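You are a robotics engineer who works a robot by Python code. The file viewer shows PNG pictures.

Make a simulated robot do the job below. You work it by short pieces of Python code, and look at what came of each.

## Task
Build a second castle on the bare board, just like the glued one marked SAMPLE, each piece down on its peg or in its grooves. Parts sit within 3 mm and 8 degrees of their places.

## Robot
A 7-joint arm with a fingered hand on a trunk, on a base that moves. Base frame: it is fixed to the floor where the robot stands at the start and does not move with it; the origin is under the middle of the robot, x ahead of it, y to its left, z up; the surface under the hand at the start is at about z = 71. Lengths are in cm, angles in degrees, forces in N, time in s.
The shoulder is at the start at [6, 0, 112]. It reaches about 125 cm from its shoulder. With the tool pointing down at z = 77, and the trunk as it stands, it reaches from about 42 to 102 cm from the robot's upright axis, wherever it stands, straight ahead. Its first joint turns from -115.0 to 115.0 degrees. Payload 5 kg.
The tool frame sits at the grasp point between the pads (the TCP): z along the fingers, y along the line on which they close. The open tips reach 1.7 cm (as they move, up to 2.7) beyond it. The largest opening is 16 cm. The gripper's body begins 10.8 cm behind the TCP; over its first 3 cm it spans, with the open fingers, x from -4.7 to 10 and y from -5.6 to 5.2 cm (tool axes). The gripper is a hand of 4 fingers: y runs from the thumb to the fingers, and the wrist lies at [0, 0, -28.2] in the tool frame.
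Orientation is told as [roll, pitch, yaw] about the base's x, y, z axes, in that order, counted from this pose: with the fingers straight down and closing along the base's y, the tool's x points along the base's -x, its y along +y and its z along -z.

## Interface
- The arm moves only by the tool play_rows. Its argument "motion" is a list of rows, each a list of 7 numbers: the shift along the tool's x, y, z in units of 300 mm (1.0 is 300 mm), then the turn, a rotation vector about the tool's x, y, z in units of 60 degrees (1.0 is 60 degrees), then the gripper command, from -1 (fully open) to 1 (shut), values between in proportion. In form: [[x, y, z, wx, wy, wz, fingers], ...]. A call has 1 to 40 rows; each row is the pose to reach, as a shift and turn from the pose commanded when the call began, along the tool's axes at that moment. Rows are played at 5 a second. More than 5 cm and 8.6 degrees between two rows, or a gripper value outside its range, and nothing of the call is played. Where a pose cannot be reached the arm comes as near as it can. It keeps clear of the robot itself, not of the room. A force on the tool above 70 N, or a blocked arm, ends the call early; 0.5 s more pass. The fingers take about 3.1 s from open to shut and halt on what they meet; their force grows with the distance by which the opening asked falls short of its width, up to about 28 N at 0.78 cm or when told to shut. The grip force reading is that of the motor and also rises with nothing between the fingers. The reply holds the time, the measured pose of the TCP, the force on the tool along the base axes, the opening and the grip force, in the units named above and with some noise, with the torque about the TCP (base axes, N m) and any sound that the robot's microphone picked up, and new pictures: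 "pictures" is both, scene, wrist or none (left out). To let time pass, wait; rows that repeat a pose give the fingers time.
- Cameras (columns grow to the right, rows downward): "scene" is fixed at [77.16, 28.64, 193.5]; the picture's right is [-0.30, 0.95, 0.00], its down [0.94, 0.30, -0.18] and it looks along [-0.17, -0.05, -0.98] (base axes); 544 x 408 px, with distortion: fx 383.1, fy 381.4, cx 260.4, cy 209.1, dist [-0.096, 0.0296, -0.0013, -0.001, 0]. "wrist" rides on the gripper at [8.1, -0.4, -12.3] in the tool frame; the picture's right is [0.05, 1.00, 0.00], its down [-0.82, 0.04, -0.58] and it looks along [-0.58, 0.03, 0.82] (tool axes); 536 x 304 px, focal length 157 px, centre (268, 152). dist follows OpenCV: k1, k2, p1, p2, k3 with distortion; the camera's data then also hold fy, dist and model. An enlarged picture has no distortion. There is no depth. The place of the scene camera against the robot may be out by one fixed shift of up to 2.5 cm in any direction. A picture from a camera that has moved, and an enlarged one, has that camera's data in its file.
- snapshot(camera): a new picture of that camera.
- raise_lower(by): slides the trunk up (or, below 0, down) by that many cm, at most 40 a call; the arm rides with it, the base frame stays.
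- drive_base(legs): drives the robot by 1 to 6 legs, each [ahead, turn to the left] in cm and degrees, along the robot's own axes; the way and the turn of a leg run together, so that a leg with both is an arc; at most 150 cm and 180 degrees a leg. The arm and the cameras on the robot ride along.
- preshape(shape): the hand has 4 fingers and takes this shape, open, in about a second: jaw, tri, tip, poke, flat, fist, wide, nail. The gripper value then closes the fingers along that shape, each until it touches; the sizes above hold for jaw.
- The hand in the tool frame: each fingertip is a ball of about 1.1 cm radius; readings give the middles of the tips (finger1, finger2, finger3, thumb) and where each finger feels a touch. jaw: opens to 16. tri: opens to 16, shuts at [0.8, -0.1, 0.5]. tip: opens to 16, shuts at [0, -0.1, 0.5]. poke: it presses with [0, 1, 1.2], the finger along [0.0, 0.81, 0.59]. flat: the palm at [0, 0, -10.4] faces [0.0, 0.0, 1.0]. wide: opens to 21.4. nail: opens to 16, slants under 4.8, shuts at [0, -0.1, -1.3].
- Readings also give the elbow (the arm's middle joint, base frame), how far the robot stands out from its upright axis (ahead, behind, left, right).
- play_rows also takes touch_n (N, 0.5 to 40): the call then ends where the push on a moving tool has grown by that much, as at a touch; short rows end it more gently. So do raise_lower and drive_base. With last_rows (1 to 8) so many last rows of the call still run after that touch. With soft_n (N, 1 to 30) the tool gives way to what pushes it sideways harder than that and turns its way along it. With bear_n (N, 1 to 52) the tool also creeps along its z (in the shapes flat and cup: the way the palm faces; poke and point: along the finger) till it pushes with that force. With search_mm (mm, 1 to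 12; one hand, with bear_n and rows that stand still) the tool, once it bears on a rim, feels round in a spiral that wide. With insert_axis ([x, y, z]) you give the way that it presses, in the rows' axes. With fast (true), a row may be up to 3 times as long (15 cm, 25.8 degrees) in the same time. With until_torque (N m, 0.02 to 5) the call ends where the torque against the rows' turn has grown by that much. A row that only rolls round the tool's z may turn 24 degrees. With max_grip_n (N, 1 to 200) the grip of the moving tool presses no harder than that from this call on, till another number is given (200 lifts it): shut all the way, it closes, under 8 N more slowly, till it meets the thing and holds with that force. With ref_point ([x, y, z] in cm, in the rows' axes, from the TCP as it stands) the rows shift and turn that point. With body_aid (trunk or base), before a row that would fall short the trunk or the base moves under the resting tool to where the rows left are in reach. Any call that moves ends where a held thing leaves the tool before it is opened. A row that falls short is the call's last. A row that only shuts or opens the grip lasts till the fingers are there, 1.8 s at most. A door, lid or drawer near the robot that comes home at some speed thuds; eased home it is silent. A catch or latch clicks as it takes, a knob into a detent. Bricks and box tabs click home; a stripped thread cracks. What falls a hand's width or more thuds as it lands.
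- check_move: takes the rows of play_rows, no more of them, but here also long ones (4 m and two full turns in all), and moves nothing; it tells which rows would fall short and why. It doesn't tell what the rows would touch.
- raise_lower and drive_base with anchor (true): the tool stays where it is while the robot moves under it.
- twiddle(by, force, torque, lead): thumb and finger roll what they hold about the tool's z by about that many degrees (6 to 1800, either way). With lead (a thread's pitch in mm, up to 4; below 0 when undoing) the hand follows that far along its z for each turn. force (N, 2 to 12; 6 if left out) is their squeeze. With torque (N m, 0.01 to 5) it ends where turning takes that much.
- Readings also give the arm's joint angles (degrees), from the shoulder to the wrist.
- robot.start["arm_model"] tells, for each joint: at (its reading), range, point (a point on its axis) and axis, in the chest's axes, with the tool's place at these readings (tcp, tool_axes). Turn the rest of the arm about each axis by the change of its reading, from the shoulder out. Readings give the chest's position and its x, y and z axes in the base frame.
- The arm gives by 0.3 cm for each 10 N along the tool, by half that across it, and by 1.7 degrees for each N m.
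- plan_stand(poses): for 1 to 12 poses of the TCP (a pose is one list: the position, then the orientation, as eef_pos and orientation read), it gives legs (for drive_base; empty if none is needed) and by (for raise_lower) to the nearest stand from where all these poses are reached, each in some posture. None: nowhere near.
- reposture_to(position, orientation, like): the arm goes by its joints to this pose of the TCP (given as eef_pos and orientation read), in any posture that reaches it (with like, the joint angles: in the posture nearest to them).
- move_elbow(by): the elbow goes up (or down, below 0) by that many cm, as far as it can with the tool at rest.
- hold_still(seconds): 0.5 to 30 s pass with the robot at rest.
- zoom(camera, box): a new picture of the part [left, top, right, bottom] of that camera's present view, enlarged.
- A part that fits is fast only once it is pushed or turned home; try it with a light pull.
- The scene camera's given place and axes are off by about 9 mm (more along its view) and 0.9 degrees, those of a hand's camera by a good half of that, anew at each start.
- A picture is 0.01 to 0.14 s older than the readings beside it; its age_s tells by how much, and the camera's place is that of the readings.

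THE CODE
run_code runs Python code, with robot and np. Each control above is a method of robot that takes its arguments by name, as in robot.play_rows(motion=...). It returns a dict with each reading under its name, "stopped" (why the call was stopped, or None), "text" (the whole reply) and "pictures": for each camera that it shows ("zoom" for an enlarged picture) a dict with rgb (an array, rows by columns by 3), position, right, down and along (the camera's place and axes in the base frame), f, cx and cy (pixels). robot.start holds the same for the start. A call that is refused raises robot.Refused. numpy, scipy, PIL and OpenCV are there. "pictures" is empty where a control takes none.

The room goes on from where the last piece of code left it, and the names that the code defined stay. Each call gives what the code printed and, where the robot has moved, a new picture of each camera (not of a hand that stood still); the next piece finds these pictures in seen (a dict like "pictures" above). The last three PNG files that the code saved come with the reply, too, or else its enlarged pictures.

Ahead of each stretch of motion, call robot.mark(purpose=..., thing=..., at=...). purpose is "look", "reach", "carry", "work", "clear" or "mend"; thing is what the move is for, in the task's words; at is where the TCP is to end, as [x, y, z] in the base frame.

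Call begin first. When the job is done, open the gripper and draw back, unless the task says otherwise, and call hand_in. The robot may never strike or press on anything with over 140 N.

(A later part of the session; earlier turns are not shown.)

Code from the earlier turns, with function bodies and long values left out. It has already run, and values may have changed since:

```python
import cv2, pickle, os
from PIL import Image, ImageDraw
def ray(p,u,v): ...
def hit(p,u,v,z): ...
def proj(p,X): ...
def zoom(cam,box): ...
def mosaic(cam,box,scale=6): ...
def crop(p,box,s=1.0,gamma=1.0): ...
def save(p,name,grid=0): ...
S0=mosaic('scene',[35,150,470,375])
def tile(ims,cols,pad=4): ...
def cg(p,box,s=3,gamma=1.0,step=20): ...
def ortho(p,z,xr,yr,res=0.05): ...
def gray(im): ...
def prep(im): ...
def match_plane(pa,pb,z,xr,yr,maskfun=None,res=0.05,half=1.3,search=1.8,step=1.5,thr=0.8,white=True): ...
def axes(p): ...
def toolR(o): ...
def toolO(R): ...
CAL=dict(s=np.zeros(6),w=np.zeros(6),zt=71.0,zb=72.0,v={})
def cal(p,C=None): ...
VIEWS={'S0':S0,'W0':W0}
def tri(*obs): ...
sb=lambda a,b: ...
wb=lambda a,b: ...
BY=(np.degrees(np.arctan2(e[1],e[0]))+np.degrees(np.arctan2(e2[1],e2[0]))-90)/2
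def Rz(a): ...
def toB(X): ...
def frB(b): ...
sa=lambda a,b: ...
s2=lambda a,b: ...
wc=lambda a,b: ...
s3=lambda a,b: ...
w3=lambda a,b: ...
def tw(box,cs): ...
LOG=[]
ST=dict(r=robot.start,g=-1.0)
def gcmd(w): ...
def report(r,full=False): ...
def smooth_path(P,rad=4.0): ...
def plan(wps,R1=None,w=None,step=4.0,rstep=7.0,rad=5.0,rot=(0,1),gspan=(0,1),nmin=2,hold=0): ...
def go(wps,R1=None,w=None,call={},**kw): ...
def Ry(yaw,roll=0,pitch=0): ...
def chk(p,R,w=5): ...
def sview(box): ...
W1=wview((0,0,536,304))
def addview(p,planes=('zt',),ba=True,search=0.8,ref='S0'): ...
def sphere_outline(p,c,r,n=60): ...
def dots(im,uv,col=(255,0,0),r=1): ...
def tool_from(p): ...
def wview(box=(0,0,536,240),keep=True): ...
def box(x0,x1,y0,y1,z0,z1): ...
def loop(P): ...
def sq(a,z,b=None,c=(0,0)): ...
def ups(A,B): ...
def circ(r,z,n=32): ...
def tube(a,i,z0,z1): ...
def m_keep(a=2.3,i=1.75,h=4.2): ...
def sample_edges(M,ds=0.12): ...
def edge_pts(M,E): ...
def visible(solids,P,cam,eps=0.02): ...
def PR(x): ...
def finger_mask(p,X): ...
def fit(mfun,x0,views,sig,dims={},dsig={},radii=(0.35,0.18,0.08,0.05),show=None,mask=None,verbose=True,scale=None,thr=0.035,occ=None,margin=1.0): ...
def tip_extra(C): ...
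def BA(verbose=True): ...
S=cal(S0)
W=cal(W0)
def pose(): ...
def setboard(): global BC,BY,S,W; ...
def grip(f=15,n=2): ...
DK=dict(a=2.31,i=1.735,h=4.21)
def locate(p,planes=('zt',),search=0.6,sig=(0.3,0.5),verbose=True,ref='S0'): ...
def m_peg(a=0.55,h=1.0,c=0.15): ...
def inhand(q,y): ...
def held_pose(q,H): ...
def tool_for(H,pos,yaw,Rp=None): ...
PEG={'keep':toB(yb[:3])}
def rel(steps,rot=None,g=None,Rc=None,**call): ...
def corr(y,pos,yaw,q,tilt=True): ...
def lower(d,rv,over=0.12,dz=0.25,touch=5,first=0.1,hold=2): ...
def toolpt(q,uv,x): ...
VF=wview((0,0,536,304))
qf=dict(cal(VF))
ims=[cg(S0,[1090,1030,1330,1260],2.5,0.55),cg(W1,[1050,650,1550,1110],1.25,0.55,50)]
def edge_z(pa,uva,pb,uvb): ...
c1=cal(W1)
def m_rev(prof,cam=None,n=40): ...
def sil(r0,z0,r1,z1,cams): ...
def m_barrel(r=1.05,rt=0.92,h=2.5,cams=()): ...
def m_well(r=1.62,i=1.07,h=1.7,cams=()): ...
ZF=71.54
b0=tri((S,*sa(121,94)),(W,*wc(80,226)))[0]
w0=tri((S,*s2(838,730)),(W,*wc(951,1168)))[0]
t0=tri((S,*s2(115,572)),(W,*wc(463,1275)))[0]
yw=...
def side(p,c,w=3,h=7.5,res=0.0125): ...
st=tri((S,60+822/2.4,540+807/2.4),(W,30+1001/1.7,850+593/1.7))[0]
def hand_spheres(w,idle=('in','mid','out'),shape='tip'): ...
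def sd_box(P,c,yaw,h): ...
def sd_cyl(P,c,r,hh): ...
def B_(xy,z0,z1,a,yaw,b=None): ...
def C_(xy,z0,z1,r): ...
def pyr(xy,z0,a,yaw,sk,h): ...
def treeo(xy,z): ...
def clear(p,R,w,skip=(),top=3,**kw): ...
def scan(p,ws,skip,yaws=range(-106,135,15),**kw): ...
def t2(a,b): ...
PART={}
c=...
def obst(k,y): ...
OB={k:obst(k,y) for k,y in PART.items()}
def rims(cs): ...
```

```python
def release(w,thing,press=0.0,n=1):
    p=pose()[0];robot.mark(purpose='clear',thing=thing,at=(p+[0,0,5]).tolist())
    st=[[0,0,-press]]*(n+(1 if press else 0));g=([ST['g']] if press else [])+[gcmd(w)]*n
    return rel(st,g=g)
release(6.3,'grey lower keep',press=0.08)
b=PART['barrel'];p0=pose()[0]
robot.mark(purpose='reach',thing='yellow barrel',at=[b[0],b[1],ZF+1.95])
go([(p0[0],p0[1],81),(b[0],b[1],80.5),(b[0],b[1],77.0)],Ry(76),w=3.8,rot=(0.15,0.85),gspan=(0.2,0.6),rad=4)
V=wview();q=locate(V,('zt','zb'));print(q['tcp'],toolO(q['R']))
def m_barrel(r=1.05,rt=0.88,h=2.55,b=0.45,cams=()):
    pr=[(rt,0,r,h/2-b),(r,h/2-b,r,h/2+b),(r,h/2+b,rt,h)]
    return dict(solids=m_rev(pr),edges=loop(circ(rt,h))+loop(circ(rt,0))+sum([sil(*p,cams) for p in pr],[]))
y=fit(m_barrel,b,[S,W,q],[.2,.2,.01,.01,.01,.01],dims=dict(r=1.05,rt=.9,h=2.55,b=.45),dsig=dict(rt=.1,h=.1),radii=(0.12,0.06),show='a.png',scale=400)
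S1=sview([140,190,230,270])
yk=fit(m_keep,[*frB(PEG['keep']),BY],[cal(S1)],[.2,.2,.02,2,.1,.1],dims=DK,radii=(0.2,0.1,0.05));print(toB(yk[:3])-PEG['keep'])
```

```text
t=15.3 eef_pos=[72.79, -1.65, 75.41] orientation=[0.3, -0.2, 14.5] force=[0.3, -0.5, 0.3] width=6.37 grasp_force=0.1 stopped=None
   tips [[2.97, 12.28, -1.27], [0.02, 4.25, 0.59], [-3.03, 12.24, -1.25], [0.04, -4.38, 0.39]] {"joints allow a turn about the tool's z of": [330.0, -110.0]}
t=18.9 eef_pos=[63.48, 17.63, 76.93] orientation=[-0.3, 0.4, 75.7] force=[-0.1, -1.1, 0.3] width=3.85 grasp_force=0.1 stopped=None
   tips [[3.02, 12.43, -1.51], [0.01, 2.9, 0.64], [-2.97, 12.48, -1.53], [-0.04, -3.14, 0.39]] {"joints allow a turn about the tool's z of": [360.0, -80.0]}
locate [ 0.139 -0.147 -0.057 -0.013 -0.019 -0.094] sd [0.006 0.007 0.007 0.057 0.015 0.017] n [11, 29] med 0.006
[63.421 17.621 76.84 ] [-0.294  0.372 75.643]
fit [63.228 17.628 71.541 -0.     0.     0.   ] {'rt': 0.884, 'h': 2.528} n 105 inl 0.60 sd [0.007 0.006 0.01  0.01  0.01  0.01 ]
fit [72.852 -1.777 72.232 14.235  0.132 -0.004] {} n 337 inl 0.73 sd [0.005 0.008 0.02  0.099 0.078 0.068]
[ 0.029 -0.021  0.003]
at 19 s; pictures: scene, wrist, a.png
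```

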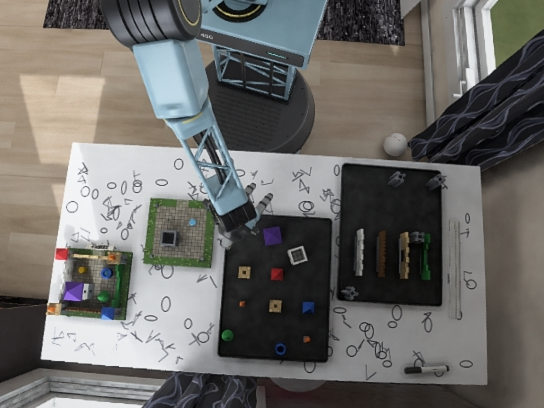

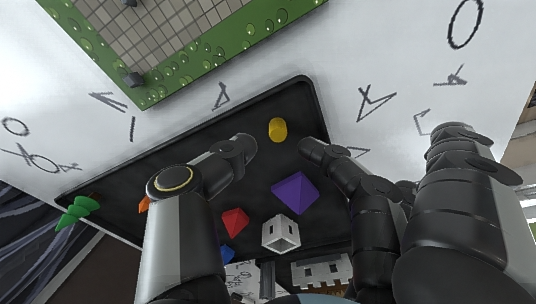

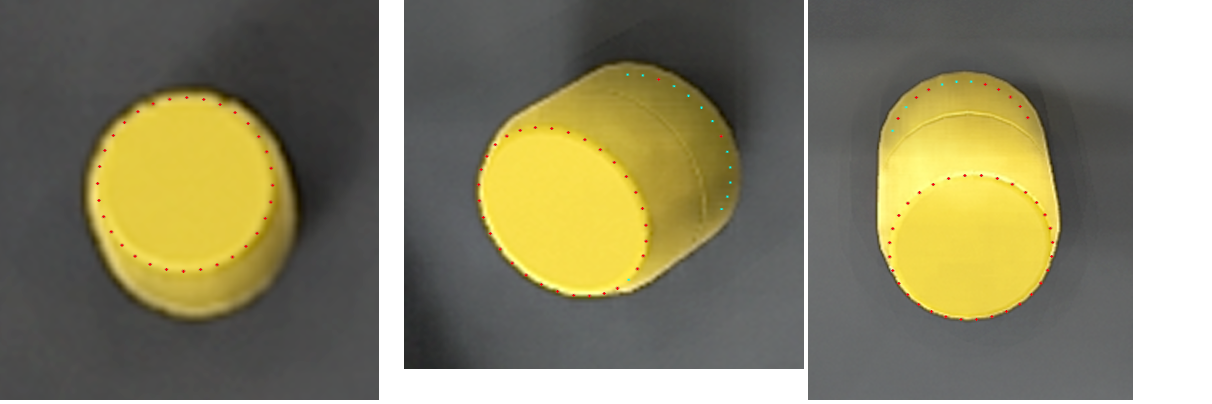

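```python
def m_barrel(r0=1.0,r=1.04,rt=0.88,h=2.53,zm=1.5,cams=()):
    pr=[(r0,0,r0,1.0),(r0,1.0,r,zm),(r,zm,rt,h)]
    return dict(solids=m_rev(pr),edges=loop(circ(rt,h))+loop(circ(r0,0))+sum([sil(*p,cams) for p in pr],[]))
def cams_of(y,views): return [PR(np.r_[y,0,0][:6]).T@(v['position']-y[:3]) for v in views]
y=fit(m_barrel,y[:4],[q],[.02,.02,.01,.01,.01,.01],dims=dict(r0=1.0,r=1.03,rt=.884,h=2.53,zm=1.5,cams=cams_of(y[:4],[q])),dsig=dict(r0=.1,r=.1,zm=.3),radii=(0.1,0.05),show='b.png',scale=300)
DB=dict(r0=y[6],r=y[7],rt=.884,h=2.53,zm=y[8]);PART['barrel']=y[:4].copy()
_pose=pose
def goq(q,wps,R1=None,**kw):
    """as go, but from the pose found in the picture"""
    global pose
    pose=lambda:(q['tcp'],q['R'])
    try: return go(wps,R1,**kw)
    finally: pose=_pose
def descend(q,p,R,**kw):
    z=q['tcp'][2];return goq(q,[(p[0],p[1],z-0.35*(z-p[2])),p],R,step=1.5,rot=(0,0.5),**kw)
descend(q,PART['barrel'][:3]+[0,0,1.95],Ry(76))
grip(10)
V=wview();q=locate(V,('zt','zb'));print(q['tcp'],toolO(q['R']))
y=fit(m_barrel,PART['barrel'],[q],[.3,.3,.03,.01,3,3],dims=dict(DB,cams=cams_of(PART['barrel'],[q])),radii=(0.25,0.1,0.05),show='a.png',scale=500,margin=2)
H=inhand(q,y);print(H[0])
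```

```text
fit [63.229 17.632 71.541  0.     0.     0.   ] {'r0': 1.007, 'r': 1.039, 'zm': 1.807} n 89 inl 0.97 sd [0.004 0.008 0.01  0.01  0.01  0.01 ]
t=20.1 eef_pos=[63.21, 17.66, 73.7] orientation=[0.0, -0.1, 76.0] force=[-0.1, 0.5, -0.3] width=3.85 grasp_force=0.1 stopped=None
   tips [[3.02, 12.43, -1.51], [0.01, 2.9, 0.64], [-2.97, 12.48, -1.53], [-0.04, -3.14, 0.39]] {"joints allow a turn about the tool's z of": [360.0, -80.0]}
t=21.8 eef_pos=[63.2, 17.66, 73.69] orientation=[-0.1, -0.1, 76.0] force=[0.1, 0.0, -0.7] width=1.7 grasp_force=10.2 stopped=None
   tips [[3.0, 11.59, -0.8], [-0.04, 1.59, 0.63], [-3.0, 11.63, -0.78], [0.04, -2.23, 0.45]] {'mean force': [0.03, 0.18, -0.04], 'touch': [None, [-0.07, 0.82, 0.64], None, [-0.01, -1.2, 0.48]], "joints allow a turn about the tool's z of": [360.0, -80.0]}
locate [ 0.175 -0.12  -0.081 -0.07   0.03  -0.063] sd [0.008 0.006 0.008 0.082 0.021 0.02 ] n [9, 15] med 0.005
[63.161 17.656 73.642] [-0.072 -0.02  76.118]
fit [63.346 17.637 71.55   0.    -0.173 -0.692] {} n 60 inl 0.95 sd [0.009 0.017 0.025 0.01  0.331 0.273]
[-0.025 -0.181  2.092]
at 22 s; pictures: scene, wrist, b.png, a.png
```

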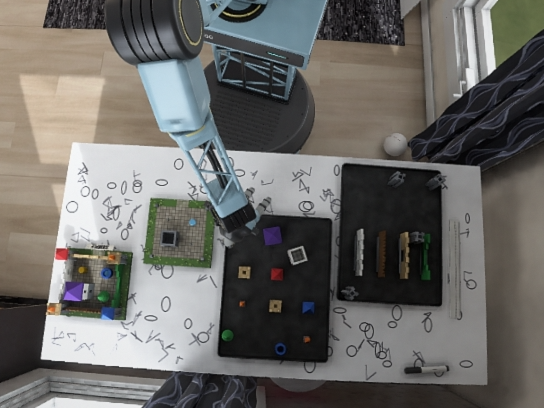

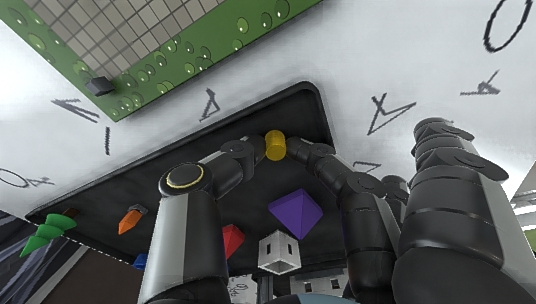

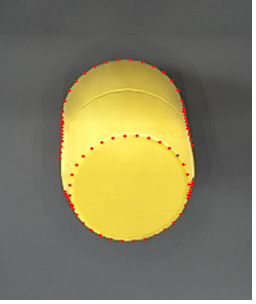

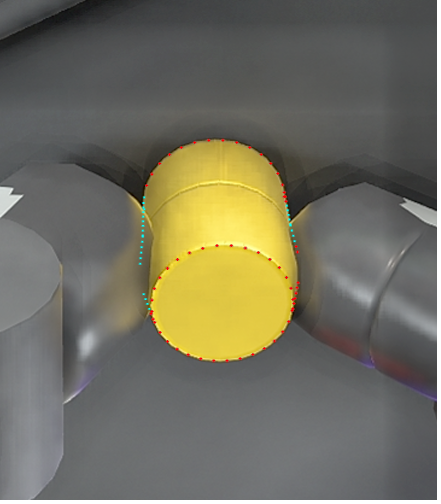

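```python
print(list(VIEWS))
qk=locate(VIEWS['W5'],('zt','zb'))
def m_rpeg(r=0.33,h=1.0,c=0.1,cams=()):
    pr=[(r,0,r,h-c),(r,h-c,r-c,h)]
    return dict(solids=m_rev(pr),edges=loop(circ(r,0,24))+loop(circ(r,h-c,24))+loop(circ(r-c,h,24))+sil(*pr[0],cams))
ims=[]
for k,b0,dm in(('barrel',[-3.8,-3.85,0],dict(r=.31,h=0.9,c=.1)),('well',[-3.44,3.74,0],dict(r=.98,h=0.55,c=.1)),('tree',[3.6,3.92,0],dict(r=.31,h=0.9,c=.1))):
    yy=fit(m_rpeg,[*frB(b0),0],[S,W,qk],[.1,.1,.005,.01,.01,.01],dims=dm,dsig=dict(r=.05,h=.15,c=.03),radii=(0.1,0.06,0.04),show='t.png',scale=250,margin=0.4)
    PEG[k]=toB(yy[:3]);print(k,PEG[k]);ims.append(np.array(Image.open('t.png')))
os.remove('t.png');save(tile(ims,1),'b.png')
def tool_up(H,pos,hyaw):
    """tool pose that stands a round part upright at pos, with the hand turned to hyaw"""
    Rt=H[1].T;Rt=Rz(hyaw-toolO(Rt)[2])@Rt;return np.asarray(pos)-Rt@H[0],Rt
tgt,Rt=tool_up(H,frB(PEG['barrel']+[0,0,1.5]),59)
print(clear(tgt-[0,0,1.5],Rt,3.3,('barrel',)))
robot.mark(purpose='carry',thing='yellow barrel',at=(tgt-[0,0,1.5]).tolist())
p0=q['tcp']
goq(q,[(p0[0],p0[1],78.5),(tgt[0],tgt[1],78.5),tgt],Rt,rot=(0.2,0.85),rad=3)
V=wview();q=locate(V,('zt','zb'));print(q['tcp']-tgt,toolO(q['R'])-toolO(Rt))
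y0=held_pose(q,H)
y=fit(m_barrel,y0,[q],[.1,.1,.05,.01,3,3],dims=dict(DB,r=0.96,cams=cams_of(y0,[q])),radii=(0.15,0.08,0.05),show='c.png',scale=500,margin=2.5)
print(toB(y[:3])-PEG['barrel'],inhand(q,y)[0]-H[0])
```

```text
['S0', 'W0', 'W1', 'W2', 'W3', 'W4', 'W5', 'W6', 'W7', 'W8', 'W9']
locate [ 0.089 -0.074  0.022  0.024 -0.107  0.036] sd [0.002 0.002 0.003 0.01  0.012 0.008] n [23, 109] med 0.007
fit [67.131 -4.631 72.232 -0.    -0.    -0.   ] {'r': 0.301, 'h': 0.997, 'c': 0.082} n 172 inl 0.72 sd [0.004 0.004 0.005 0.01  0.01  0.01 ]
barrel [-3.83  -3.849 -0.   ]
fit [65.688  2.861 72.233 -0.     0.     0.   ] {'r': 0.993, 'h': 0.67, 'c': 0.047} n 271 inl 0.73 sd [0.003 0.003 0.005 0.01  0.01  0.01 ]
well [-3.416  3.77   0.001]
fit [72.457  4.745 72.234 -0.    -0.     0.   ] {'r': 0.305, 'h': 0.99, 'c': 0.091} n 149 inl 0.64 sd [0.005 0.005 0.005 0.01  0.01  0.01 ]
tree [3.608 3.959 0.002]
[(0.77, 'keep'), (1.01, 'pegFL'), (3.33, 'wellpeg')]
t=24.4 eef_pos=[67.08, -4.42, 75.64] orientation=[0.9, 0.1, 58.9] force=[0.0, 0.2, -0.1] width=1.7 grasp_force=9.4 stopped=None
   tips [[3.03, 9.71, 0.38], [-0.04, 1.59, 0.63], [-3.0, 9.73, 0.43], [0.04, -2.23, 0.45]] {'touch': [None, [0.03, 0.83, 0.65], None, [-0.02, -1.21, 0.36]], "joints allow a turn about the tool's z of": [360.0, -70.0]}
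locate [ 0.059 -0.059 -0.024  0.031 -0.082 -0.014] sd [0.003 0.003 0.005 0.021 0.025 0.013] n [10, 93] med 0.008
[ 0.087  0.106 -0.19 ] [ 0.305 -0.119  0.048]
fit [ 67.217  -4.513  73.549 -17.07    0.317   0.088] {} n 61 inl 0.92 sd [0.011 0.02  0.034 0.01  0.345 0.265]
[0.112 0.094 1.317] [-0.005 -0.004 -0.008]
at 24 s; pictures: scene, wrist, b.png, c.png
```

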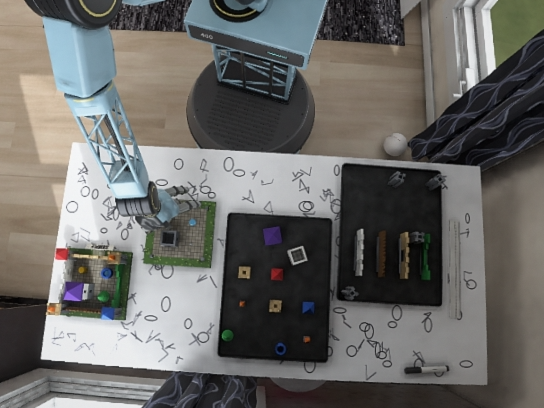

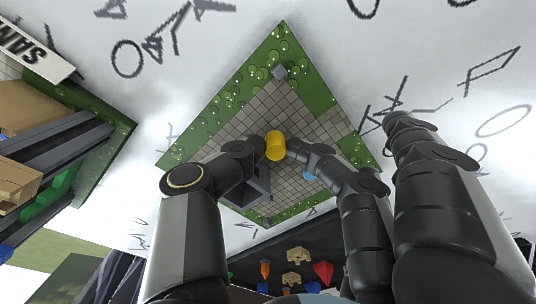

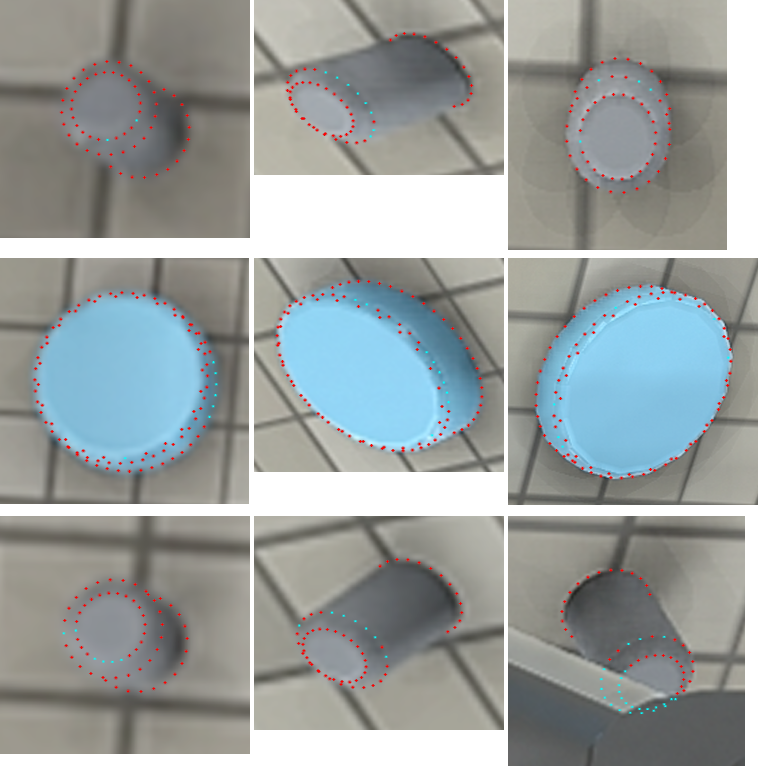

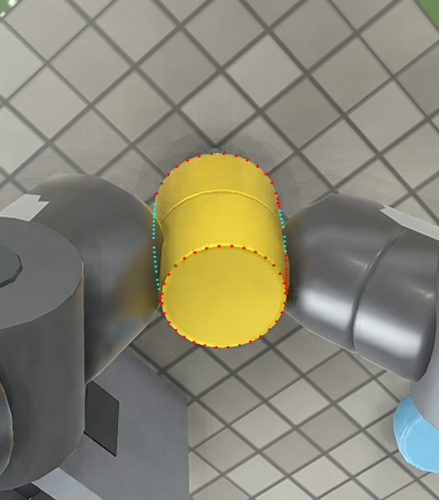

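```python
def look(planes=('zt','zb'),verbose=False):
    V=wview();return locate(V,planes,verbose=verbose)
def held(mfun,dims,q,H,sig=(.1,.1,.05,2,3,3),radii=(0.15,0.08,0.05),rnd=False,**kw):
    y0=held_pose(q,H)
    if rnd: dims=dict(dims,cams=cams_of(y0,[q]));sig=list(sig);sig[3]=0.01
    return fit(mfun,y0,[q],sig,dims=dims,radii=radii,**kw)
def err(y,pos,yaw=None):
    e=(y[:3]-pos)@Rz(BY);print('   err(board axes)',e.round(3),'' if yaw is None else 'yaw %.2f'%(y[3]-yaw),'tilt',y[4:6].round(2));return e
DB['r']=0.96
pos=frB(PEG['barrel'])
d,rv=corr(y,pos+[0,0,1.15],y[3],q)
rel([d*0.6,d,d],rv)
q=look();y=held(m_barrel,DB,q,H,rnd=True);e=err(y,pos)
if np.hypot(e[0],e[1])<0.09:
    d,rv=corr(y,pos,y[3],q);lower(d*[0.5,0.5,1],None,over=0.1,touch=4)
    q=look();y=held(m_barrel,DB,q,H,rnd=True,show='c.png',scale=400,margin=2);err(y,pos)
else: save(np.zeros((8,8,3),np.uint8),'a.png')
```

```text
t=25.2 eef_pos=[66.96, -4.61, 75.42] orientation=[0.5, 0.3, 59.0] force=[1.2, 0.2, 0.6] width=1.7 grasp_force=10.1 stopped=None
   tips [[3.03, 9.71, 0.38], [-0.04, 1.59, 0.63], [-3.0, 9.73, 0.43], [0.04, -2.23, 0.45]] {'touch': [None, [0.04, 0.81, 0.57], None, [0.04, -1.21, 0.39]], "joints allow a turn about the tool's z of": [360.0, -70.0]}
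fit [ 67.144  -4.739  73.366 -17.061  -0.018  -0.18 ] {} n 61 inl 0.90 sd [0.011 0.02  0.034 0.01  0.349 0.266]
   err(board axes) [-0.013 -0.108  1.134]  tilt [-0.02 -0.18]
at 25 s; pictures: scene, wrist, a.png
```

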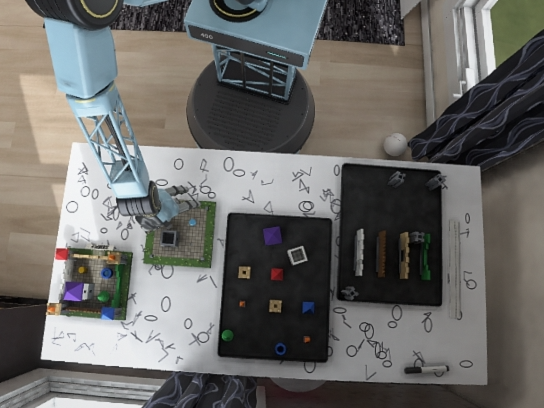

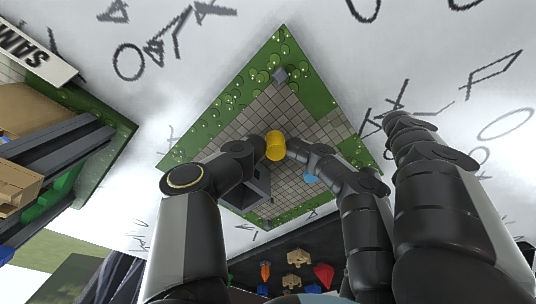

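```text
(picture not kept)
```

```python
d,rv=corr(y,pos,y[3],q);lower(d*[0.7,0.7,1],None,over=0.1,touch=4,first=0.03,dz=0.2)
q=look();y=held(m_barrel,DB,q,H,rnd=True,show='c.png',scale=400,margin=2);err(y,pos);print(inhand(q,y)[0]-H[0])
```

```text
t=26.8 eef_pos=[66.95, -4.63, 75.13] orientation=[0.5, 0.3, 59.0] force=[-0.4, 0.4, 1.1] width=1.79 grasp_force=9.7 stopped=stopped in row 5: the force on the tool changed by as much as was asked; the commanded pose now lies on the row's line, as far along as the tool got
   tips [[3.03, 9.71, 0.38], [0.1, 1.59, 0.44], [-3.0, 9.73, 0.43], [0.04, -2.2, 0.35]] {'touch': [None, [0.03, 0.71, 0.53], None, [-0.03, -1.29, 0.38]], "joints allow a turn about the tool's z of": [360.0, -70.0], 'stopped in row 5': "the force on the tool changed by as much as was asked; the commanded pose now lies on the row's line, as far along as the tool got"}
fit [ 67.111  -4.743  73.147 -17.07    0.313   0.038] {} n 56 inl 0.93 sd [0.011 0.02  0.035 0.01  0.348 0.288]
   err(board axes) [-0.046 -0.104  0.915]  tilt [0.31 0.04]
[-0.022  0.014 -0.035]
at 27 s; pictures: scene, wrist, c.png
```

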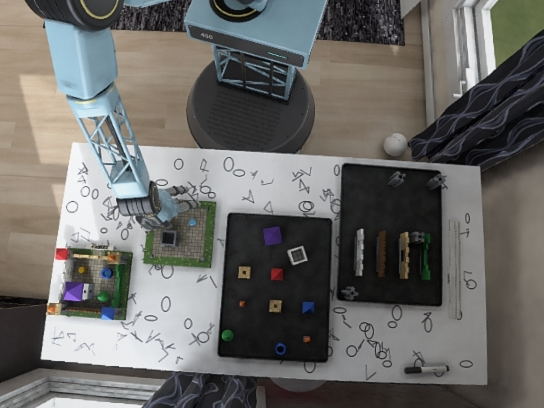

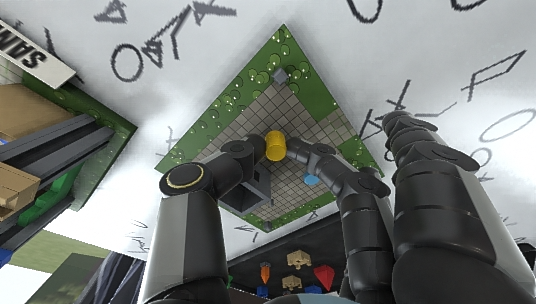

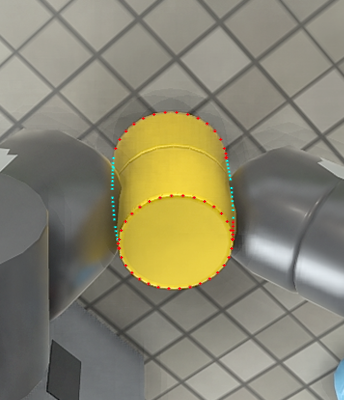

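```python
d=Rz(BY)@np.array([0.05,0.13,0.0])
rel([d,d,d+[0,0,-0.1],d+[0,0,-0.2],d+[0,0,-0.2]],touch_n=5)
q=look();y=held(m_barrel,DB,q,H,rnd=True,show='c.png',scale=300,margin=1.5);err(y,pos);print(inhand(q,y)[0]-H[0])
print([ (l['eef_pos'],l['joint angles']) for l in LOG[-4:]])
```

```text
t=28.0 eef_pos=[67.06, -4.56, 75.01] orientation=[0.5, 0.3, 59.0] force=[0.6, 0.8, -0.2] width=1.79 grasp_force=10.3 stopped=None
   tips [[3.03, 9.71, 0.38], [0.1, 1.59, 0.44], [-3.0, 9.73, 0.43], [0.04, -2.2, 0.35]] {'touch': [None, [0.03, 0.82, 0.54], None, [0.03, -1.23, 0.34]], "joints allow a turn about the tool's z of": [360.0, -70.0]}
fit [ 67.195  -4.6    72.841 -17.058   0.065   0.082] {} n 56 inl 0.95 sd [0.012 0.02  0.034 0.01  0.349 0.29 ]
   err(board axes) [0.07  0.015 0.609]  tilt [0.07 0.08]
[-0.012  0.012 -0.026]
[([67.08, -4.42, 75.64], [20.0, 47.4, 19.8, 110.1, -30.6, 28.5, -127.6]), ([66.96, -4.61, 75.42], [19.4, 47.4, 19.2, 110.3, -31.0, 28.1, -127.1]), ([66.95, -4.63, 75.13], [19.4, 47.6, 19.0, 110.3, -31.2, 27.9, -127.0]), ([67.06, -4.56, 75.01], [19.1, 47.9, 18.9, 110.1, -31.3, 27.8, -126.8])]
at 28 s; pictures: scene, wrist, c.png
```

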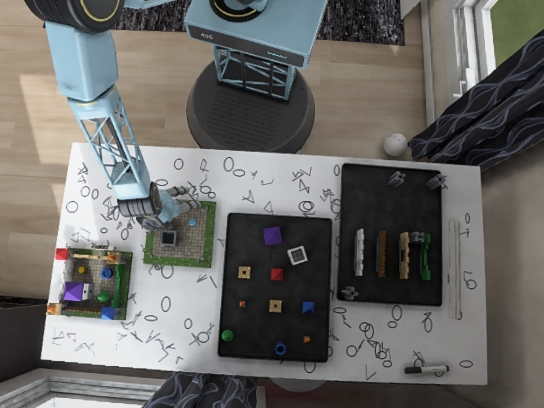

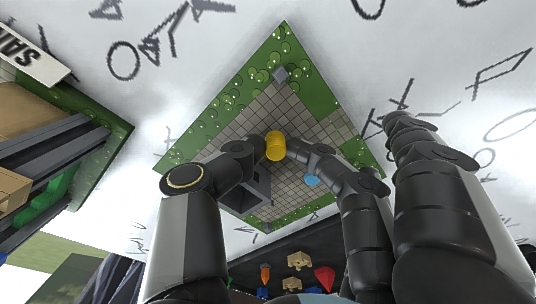

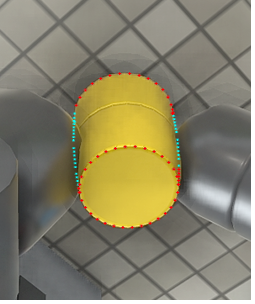

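```python
d,rv=corr(y,pos,y[3],q);lower(d*[0.4,0.4,1],None,over=0.1,touch=5,first=0.15,dz=0.2,hold=1)
q=look();y=held(m_barrel,DB,q,H,rnd=True,show='c.png',scale=300,margin=1.5);err(y,pos);print(inhand(q,y)[0]-H[0])
```

```text
t=29.2 eef_pos=[66.92, -4.39, 74.29] orientation=[0.5, 0.3, 59.0] force=[-0.1, 0.2, 0.6] width=1.79 grasp_force=9.8 stopped=None
   tips [[3.03, 9.71, 0.38], [0.1, 1.59, 0.44], [-3.0, 9.73, 0.43], [0.04, -2.2, 0.35]] {'touch': [None, [-0.04, 0.82, 0.48], None, [0.05, -1.21, 0.37]], "joints allow a turn about the tool's z of": [360.0, -70.0]}
fit [ 67.113  -4.568  72.151 -17.055   0.417  -0.039] {} n 56 inl 0.93 sd [0.011 0.02  0.035 0.01  0.348 0.284]
   err(board axes) [-0.002  0.065 -0.081]  tilt [ 0.42 -0.04]
[-0.032  0.016 -0.027]
at 29 s; pictures: scene, wrist, c.png
```

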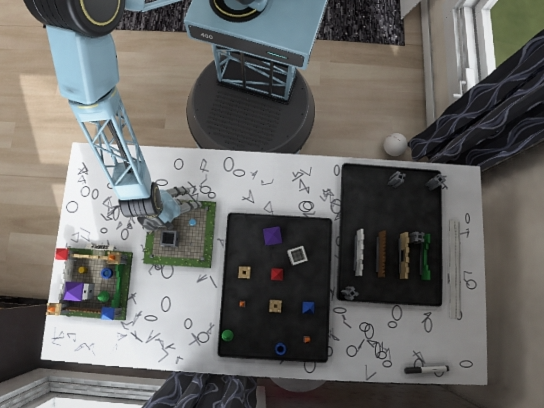

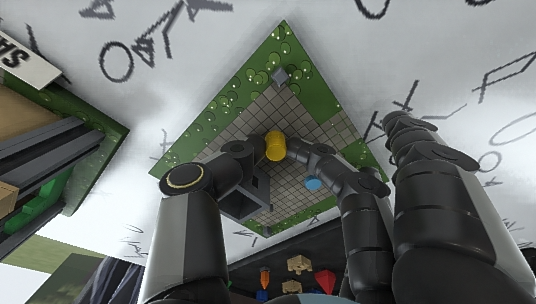

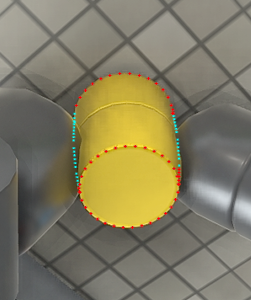

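```python
release(3.3,'yellow barrel')
OB['barrel']=obst('barrel',np.r_[pos,0])
b=PART['well'];p0=pose()[0];Rw=Ry(0,0,-4)
print(clear(b[:3]+[0,0,1.9],Rw,4.8,('well',)))
robot.mark(purpose='reach',thing='blue well',at=[b[0],b[1],ZF+1.9])
go([(p0[0],p0[1],81),(b[0]-0.3,b[1],81),(b[0]-0.1,b[1],76.8)],Rw,w=4.8,rot=(0.12,0.8),gspan=(0.2,0.6),rad=4)
q=look(('zt',),True);print(q['tcp'],toolO(q['R']))
DW=dict(r=1.606,i=1.03,h=1.8)
y=fit(m_well,b,[S,W,q],[.2,.2,.01,.01,.01,.01],dims=DW,dsig=dict(r=.05,i=.05,h=.1),radii=(0.15,0.06),show='a.png',scale=350)
```

```text
t=30.7 eef_pos=[66.92, -4.4, 74.24] orientation=[0.5, 0.3, 59.0] force=[-0.4, -0.3, -0.7] width=3.47 grasp_force=0.0 stopped=None
   tips [[2.98, 12.23, -1.24], [0.0, 2.59, 0.6], [-3.0, 12.2, -1.3], [-0.02, -2.99, 0.42]] {'mean force': [0.16, 0.05, 0.73], "joints allow a turn about the tool's z of": [360.0, -70.0]}
[(0.31, 'sp2'), (0.83, 'rim1'), (7.48, 'tree')]
t=35.0 eef_pos=[94.28, 40.32, 76.78] orientation=[0.2, -3.8, 0.1] force=[-0.4, -0.2, 0.0] width=4.75 grasp_force=0.1 stopped=None
   tips [[2.98, 12.52, -1.58], [0.01, 3.43, 0.63], [-3.05, 12.46, -1.39], [-0.07, -3.65, 0.47]] {"joints allow a turn about the tool's z of": [240.0, -110.0]}
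locate [ 0.155 -0.003 -0.056  0.029 -0.018 -0.049] sd [0.009 0.017 0.006 0.022 0.043 0.016] n [15] med 0.013
[94.287 40.391 76.786] [ 0.217 -3.913  0.099]
fit [94.27  40.422 71.543 -0.     0.     0.   ] {'r': 1.605, 'i': 1.032, 'h': 1.804} n 417 inl 0.89 sd [0.004 0.003 0.007 0.01  0.01  0.01 ]
at 35 s; pictures: scene, wrist, a.png
```

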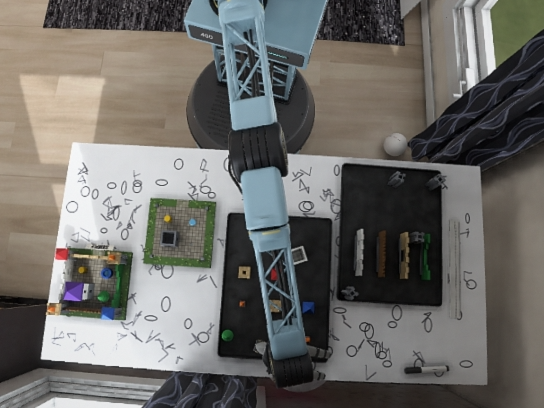

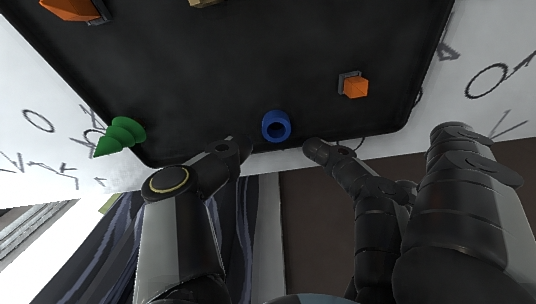

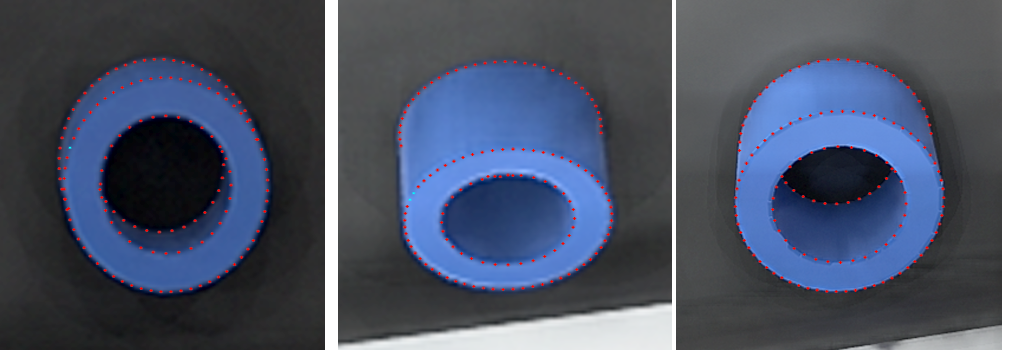

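```python
Rw=Ry(-3,0,-4);pw=y[:3]+[0,0,1.87]+Rw@[0,0.13,0]-[0.035,0,0]
print(clear(pw,Rw,4.8,('well',)),chk(pw,Rw)[:40])
descend(q,pw,Rw)
grip(10)
q=look(('zt',));print(q['tcp'],toolO(q['R']))
y=fit(m_well,np.r_[y[:3],0],[q],[.3,.3,.03,.01,3,3],dims=dict(DW,cams=cams_of(y[:4],[q])),radii=(0.2,0.1,0.05),show='a.png',scale=400,margin=2)
H=inhand(q,y);print(H[0])
for hy in(4,9,14,19):
    tgt,Rt=tool_up(H,frB(PEG['well']),hy);print(hy,clear(tgt,Rt,4.6,('well','wellpeg')))
```

```text
[(0.69, 'rim1'), (0.76, 'sp2'), (7.68, 'tree')] every row is in reach
fingertips at the 
t=36.3 eef_pos=[94.22, 40.69, 73.46] orientation=[-0.3, -4.1, -3.1] force=[0.1, 0.6, 0.2] width=4.75 grasp_force=0.0 stopped=None
   tips [[2.98, 12.52, -1.58], [0.01, 3.43, 0.63], [-3.05, 12.46, -1.39], [-0.07, -3.65, 0.47]] {"joints allow a turn about the tool's z of": [230.0, -110.0]}
t=38.4 eef_pos=[94.21, 40.68, 73.46] orientation=[-0.3, -4.1, -3.1] force=[-0.7, 0.4, 0.8] width=2.55 grasp_force=10.3 stopped=None
   tips [[3.02, 10.54, -0.11], [0.0, 2.23, 0.58], [-3.0, 10.49, 0.07], [0.01, -2.56, 0.4]] {'mean force': [0.05, 0.01, 0.08], 'touch': [None, [0.14, 1.42, 0.65], None, [-0.15, -1.67, 0.43]], "joints allow a turn about the tool's z of": [230.0, -110.0]}
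[94.184 40.747 73.458] [-0.24  -4.02  -3.121]
fit [94.264 40.694 71.589 -0.     0.371  0.33 ] {} n 129 inl 0.84 sd [0.016 0.008 0.019 0.01  0.353 0.276]
[ 0.048 -0.04   1.87 ]
4 [(0.13, 'rim1'), (1.31, 'barrel'), (2.89, 'keep')]
9 [(0.25, 'rim1'), (1.21, 'barrel'), (2.59, 'keep')]
14 [(0.36, 'rim1'), (1.18, 'barrel'), (2.28, 'keep')]
19 [(0.37, 'rim1'), (1.21, 'barrel'), (1.94, 'keep')]
at 38 s; pictures: scene, wrist, a.png
```

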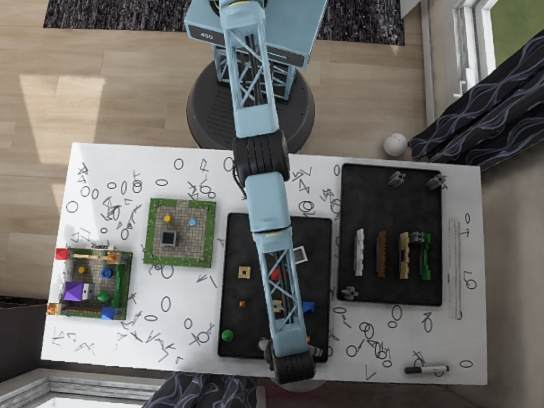

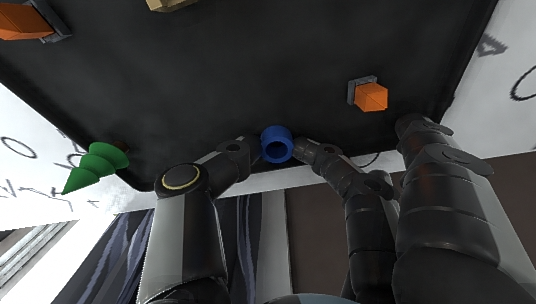

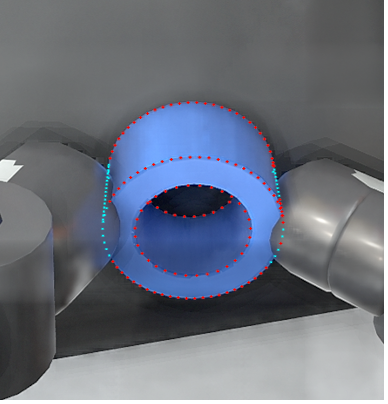

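```python
pos=frB(PEG['well'])
tgt,Rt=tool_up(H,pos+[0,0,1.3],16)
robot.mark(purpose='carry',thing='blue well',at=(tgt-[0,0,1.3]).tolist())
p0=q['tcp']
goq(q,[(p0[0]-0.3,p0[1],81.5),(tgt[0],tgt[1],80),tgt],Rt,rot=(0.15,0.85),rad=4)
q=look();y=held(m_well,DW,q,H,rnd=True,show='c.png',scale=400,margin=2);e=err(y,pos);print(inhand(q,y)[0]-H[0])
```

```text
t=42.6 eef_pos=[65.46, 2.9, 75.23] orientation=[-0.3, -4.3, 16.0] force=[0.1, -0.3, 0.0] width=2.55 grasp_force=9.5 stopped=None
   tips [[2.99, 9.96, 0.26], [0.0, 2.23, 0.58], [-3.03, 9.54, 0.31], [0.01, -2.56, 0.4]] {'touch': [None, [0.16, 1.38, 0.61], None, [-0.14, -1.62, 0.46]], "joints allow a turn about the tool's z of": [340.0, -130.0]}
fit [65.58   2.697 73.377 19.116 -0.336 -0.356] {} n 126 inl 0.92 sd [0.016 0.01  0.022 0.01  0.308 0.275]
   err(board axes) [-0.144 -0.133  1.144]  tilt [-0.34 -0.36]
[-0.024 -0.011  0.001]
at 43 s; pictures: scene, wrist, c.png
```

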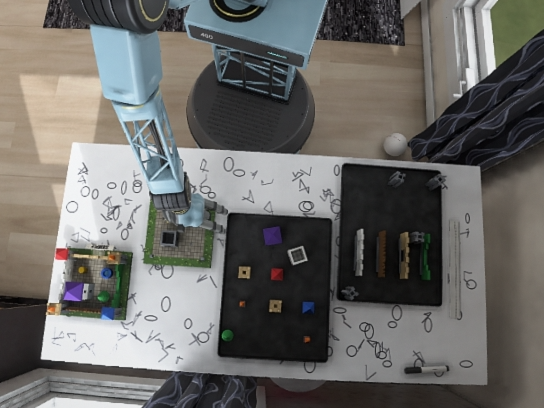

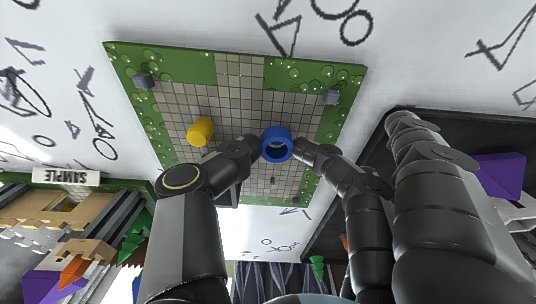

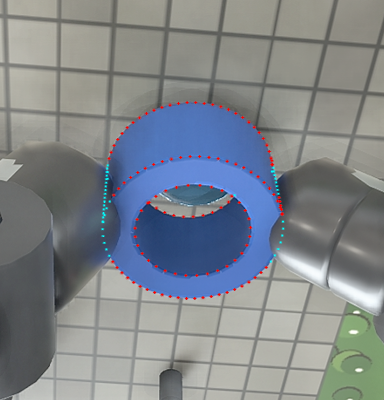

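```python
TR=[]
def report(r,full=False):
    ST['r']=r;LOG.append({k:v for k,v in r.items() if k!='pictures'})
    ex={k:v for k,v in r.items() if any(s in k for s in('sound','heard','left the','short','search'))}
    print(f"t={r['t']} p={r['eef_pos']} o={r['orientation']} F={r.get('mean force',r['force'])} w={r['width']} g={r['grasp_force']}",('STOP '+r['stopped'][:70]) if r['stopped'] else '',ex if ex else '')
    known=('t','eef_pos','orientation','force','width','grasp_force','stopped','pictures','text','moment','shape','fingertips','joint angles','elbow','trunk travel left (down, up)','robot x, y, heading','stands out','chest position','chest axes','mean force','touch',"joints allow a turn about the tool's z of")
    o={k:v for k,v in r.items() if k not in known and not k.startswith('stopped in')}
    if o: print('   other:',o)
    if full: print(r['text'])
    return r
def seat(mfun,dims,H,q,y,pos,yaw,htop,tol=0.07,ytol=1.0,rnd=False,nmax=5,touch=4,over=0.1,hkw={},planes=('zt','zb'),dz=0.22,tilt=True):
    for it in range(nmax):
        e=(y[:3]-pos)@Rz(BY);ya=y[3] if rnd else yaw
        if e[2]<0.1: break
        off=np.hypot(e[0],e[1])>tol or abs(y[3]-ya)>ytol
        j0=np.array(ST['r']['joint angles']);p0=q['tcp']
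        if e[2]>htop-0.15 and (off or e[2]>htop+0.6):
            h=max(htop+0.1,htop+0.3*(e[2]-htop)) if e[2]>htop+0.03 else e[2]+0.03
            d,rv=corr(y,pos+[0,0,h],ya,q,tilt)
            if np.linalg.norm(rv)<0.35: rv=None;d=pos+[0,0,h]-y[:3]
            r=rel([d*[0.7,0.7,0.5],d],rv,Rc=q['R'],touch_n=touch)
        else:
            d=(pos-y[:3])*[0.6,0.6,1]
            r=lower(d,None,over=over,touch=touch,first=0.1,dz=dz,hold=1);d=d-[0,0,over]
        q=look(planes);y=held(mfun,dims,q,H,rnd=rnd,verbose=False,**hkw);err(y,pos,None if rnd else yaw)
        H2=inhand(q,y);sl=np.linalg.norm(H2[0]-H[0]);H=H2
        TR.append((d,q['tcp']-p0,j0,np.array(r['joint angles']),r['stopped']))
        if sl>0.15: print('   part moved in the hand',sl);break
        if r['stopped'] and (y[2]-pos[2])<htop-0.2: break
    return q,y,H
q,y,H=seat(m_well,DW,H,q,y,pos,None,0.67,rnd=True)
y=held(m_well,DW,q,H,rnd=True,show='c.png',scale=300,margin=1.5)
```

```text
t=43.5 p=[65.75, 2.92, 75.04] o=[-0.4, -3.7, 15.9] F=[0.5, -0.4, 0.1] w=2.55 g=10.1  
   err(board axes) [ 0.112 -0.043  0.862]  tilt [-0.33  0.17]
t=44.2 p=[65.67, 2.93, 74.82] o=[0.2, -3.7, 16.0] F=[0.4, 0.7, 1.0] w=2.55 g=10.3  
   err(board axes) [-0.014  0.01   0.724]  tilt [0.09 0.16]
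t=45.6 p=[65.78, 2.89, 74.07] o=[0.2, -4.2, 16.0] F=[-0.8, 0.8, -0.8] w=2.55 g=9.7  
   err(board axes) [ 0.031 -0.03  -0.016]  tilt [0.24 0.49]
fit [65.71   2.832 72.225 19.133  0.154  1.67 ] {} n 120 inl 0.85 sd [0.016 0.011 0.021 0.01  0.392 0.317]
at 46 s; pictures: scene, wrist, c.png
```

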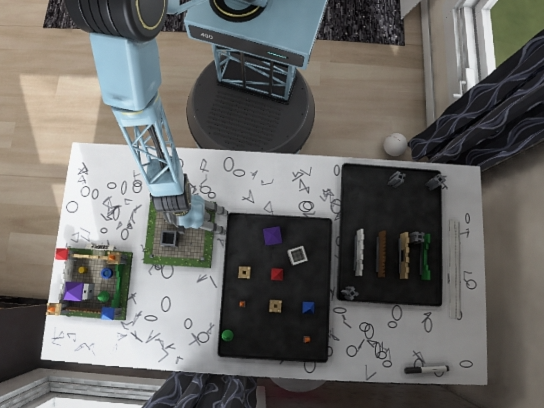

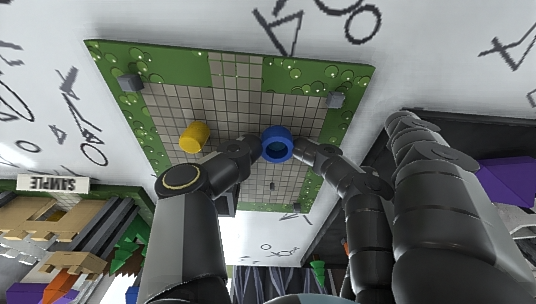

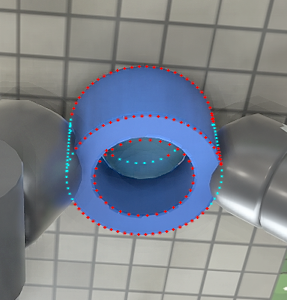

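```python
release(4.6,'blue well')
OB['well']=obst('well',np.r_[pos,0])
b=PART['tree'];p0=pose()[0];Rw=Ry(-65,2,0)
print(clear(b[:3]+[0,0,4.4],Rw,4.4,('tree',)),chk(b[:3]+[0,0,4.4],Rw)[:30])
robot.mark(purpose='reach',thing='green tree',at=[b[0],b[1],ZF+4.4])
go([(p0[0],p0[1],81),(b[0],b[1],82),(b[0],b[1],79.8)],Rw,w=4.4,rot=(0.12,0.9),gspan=(0.2,0.6),rad=4)
q=look(('zt',),True);print(q['tcp'],toolO(q['R']))
def m_tree(r1=1.7,r2=1.35,r3=1.0,z1=1.55,z2=2.85,z3=4.15,h=6.3,k=0.5,rt=0.68,cams=()):
    pr=[(r1,z1,r1-k*(z2-z1),z2),(r2,z2,r2-k*(z3-z2),z3),(r3,z3,0.02,h),(rt,0,rt,z1)]
    return dict(solids=m_rev(pr),edges=loop(circ(r1,z1,48))+loop(circ(r2,z2,48))+loop(circ(r3,z3,48))+loop(circ(rt,0))+sum([sil(*p,cams) for p in pr],[]))
DT=dict(r1=1.7,r2=1.35,r3=1.0,z1=1.55,z2=2.85,z3=4.15,h=6.3,k=0.5,rt=0.68)
y=fit(m_tree,b,[S,W,q],[.1,.1,.01,.01,.01,.01],dims=dict(DT,cams=cams_of(b,[W])),dsig=dict(r1=.1,r2=.1,r3=.1,z1=.1,z2=.1,z3=.1,h=.1,k=.1,rt=.1),radii=(0.12,0.06,0.04),show='a.png',scale=400,margin=0.5)
```

```text
t=47.3 p=[65.79, 2.84, 74.05] o=[0.2, -4.2, 16.0] F=[-0.34, 0.03, 0.55] w=4.47 g=0.0  
[(2.01, 'rim1'), (4.95, 'sp1'), (11.75, 'pl1')] every row is in reach
fingerti
t=51.4 p=[95.25, 23.98, 79.86] o=[1.7, -0.1, -65.2] F=[0.8, 0.2, 0.3] w=4.5 g=0.0  
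locate [ 0.169  0.069 -0.071  0.017  0.109 -0.089] sd [0.018 0.011 0.017 0.029 0.042 0.032] n [26] med 0.012
[95.246 24.068 79.74 ] [  1.823  -0.155 -65.264]
fit [95.173 24.121 71.543  0.    -0.001  0.   ] {'r1': 1.705, 'r2': 1.335, 'r3': 0.987, 'z1': 1.602, 'z2': 2.944, 'z3': 4.251, 'h': 6.235, 'k': 0.535, 'rt': 0.694} n 427 inl 0.84 sd [0.003 0.003 0.009 0.01  0.01  0.01 ]
at 51 s; pictures: scene, wrist, a.png
```

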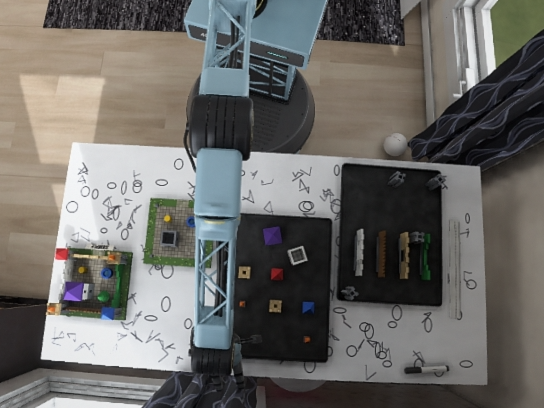

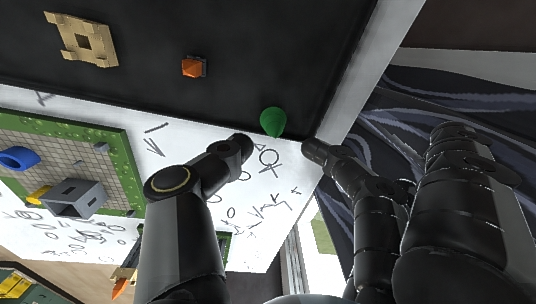

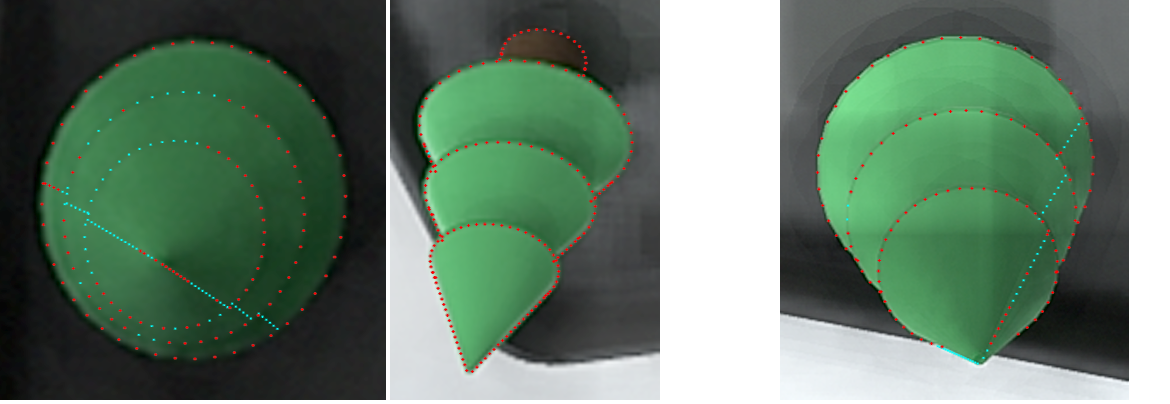

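```python
DT=dict(zip(['r1','r2','r3','z1','z2','z3','h','k','rt'],y[6:]));PART['tree']=y[:4].copy()
pw=y[:3]+[0,0,4.46]+Rw@[0,0.08,0]
descend(q,pw,Rw)
q=look(('zt',));print((q['tcp']-pw)@q['R'],toolO(q['R']))
y=fit(m_tree,PART['tree'],[q],[.2,.2,.03,.01,.1,.1],dims=dict(DT,cams=cams_of(PART['tree'],[q])),radii=(0.15,0.08,0.05),show='a.png',scale=400,margin=2)
print(inhand(q,y)[0])
```

```text
t=52.6 p=[95.08, 24.21, 75.85] o=[1.8, -0.1, -64.8] F=[0.7, -0.4, 0.7] w=4.5 g=0.0  
[ 0.101 -0.112  0.192] [  1.859  -0.133 -64.762]
fit [95.18  24.119 71.551  0.     0.037  0.047] {} n 139 inl 0.96 sd [0.01  0.012 0.02  0.01  0.09  0.087]
[-0.095 -0.107  4.259]
at 53 s; pictures: scene, wrist, a.png
```

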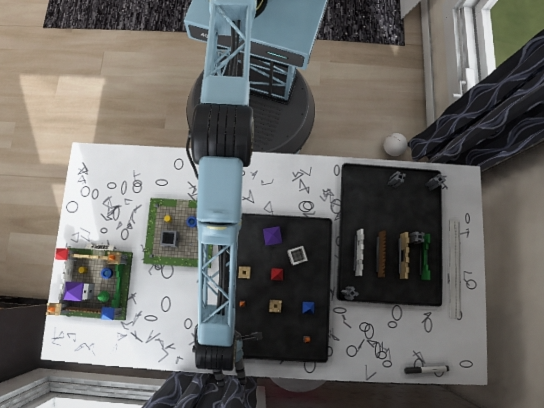

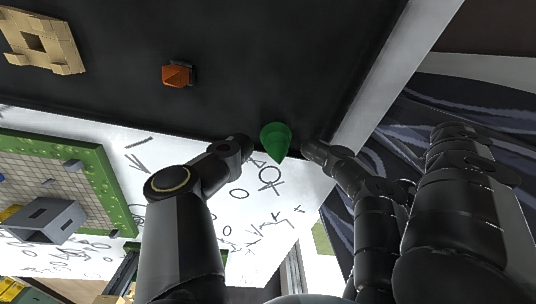

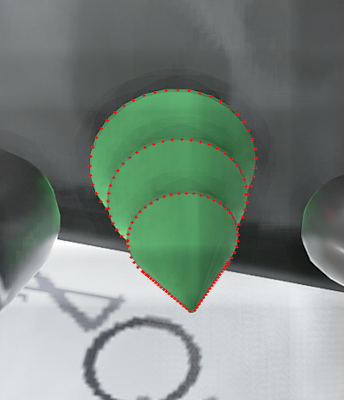

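```python
d=q['R']@np.array([-0.07,0.06,-0.13])
rel([d,d],g=[gcmd(3.4),gcmd(2.8)],Rc=q['R'])
grip(8)
print(ST['r']['fingertips'],ST['r'].get('touch'))
q=look(('zt',))
y=fit(m_tree,PART['tree'],[q],[.3,.3,.1,.01,4,4],dims=dict(DT,cams=cams_of(PART['tree'],[q])),radii=(0.25,0.12,0.06),show='a.png',scale=400,margin=2)
H=inhand(q,y);print(H[0])
```

```text
t=54.1 p=[95.25, 24.06, 76.04] o=[1.8, -0.1, -64.8] F=[-0.4, 0.4, 0.3] w=2.74 g=0.1  
t=55.8 p=[95.25, 24.06, 76.03] o=[1.8, -0.1, -64.8] F=[-0.04, 0.03, 0.29] w=1.61 g=8.1  
[[2.98, 10.54, -0.14], [0.0, 1.78, 0.6], [-2.99, 10.59, -0.14], [0.0, -2.05, 0.34]] [None, [0.04, 1.02, 0.44], None, [-0.03, -1.02, 0.27]]
fit [95.261 24.18  71.559  0.     0.579  1.57 ] {} n 100 inl 0.95 sd [0.017 0.018 0.046 0.01  0.35  0.28 ]
[ 0.017 -0.132  4.468]
at 56 s; pictures: scene, wrist, a.png
```

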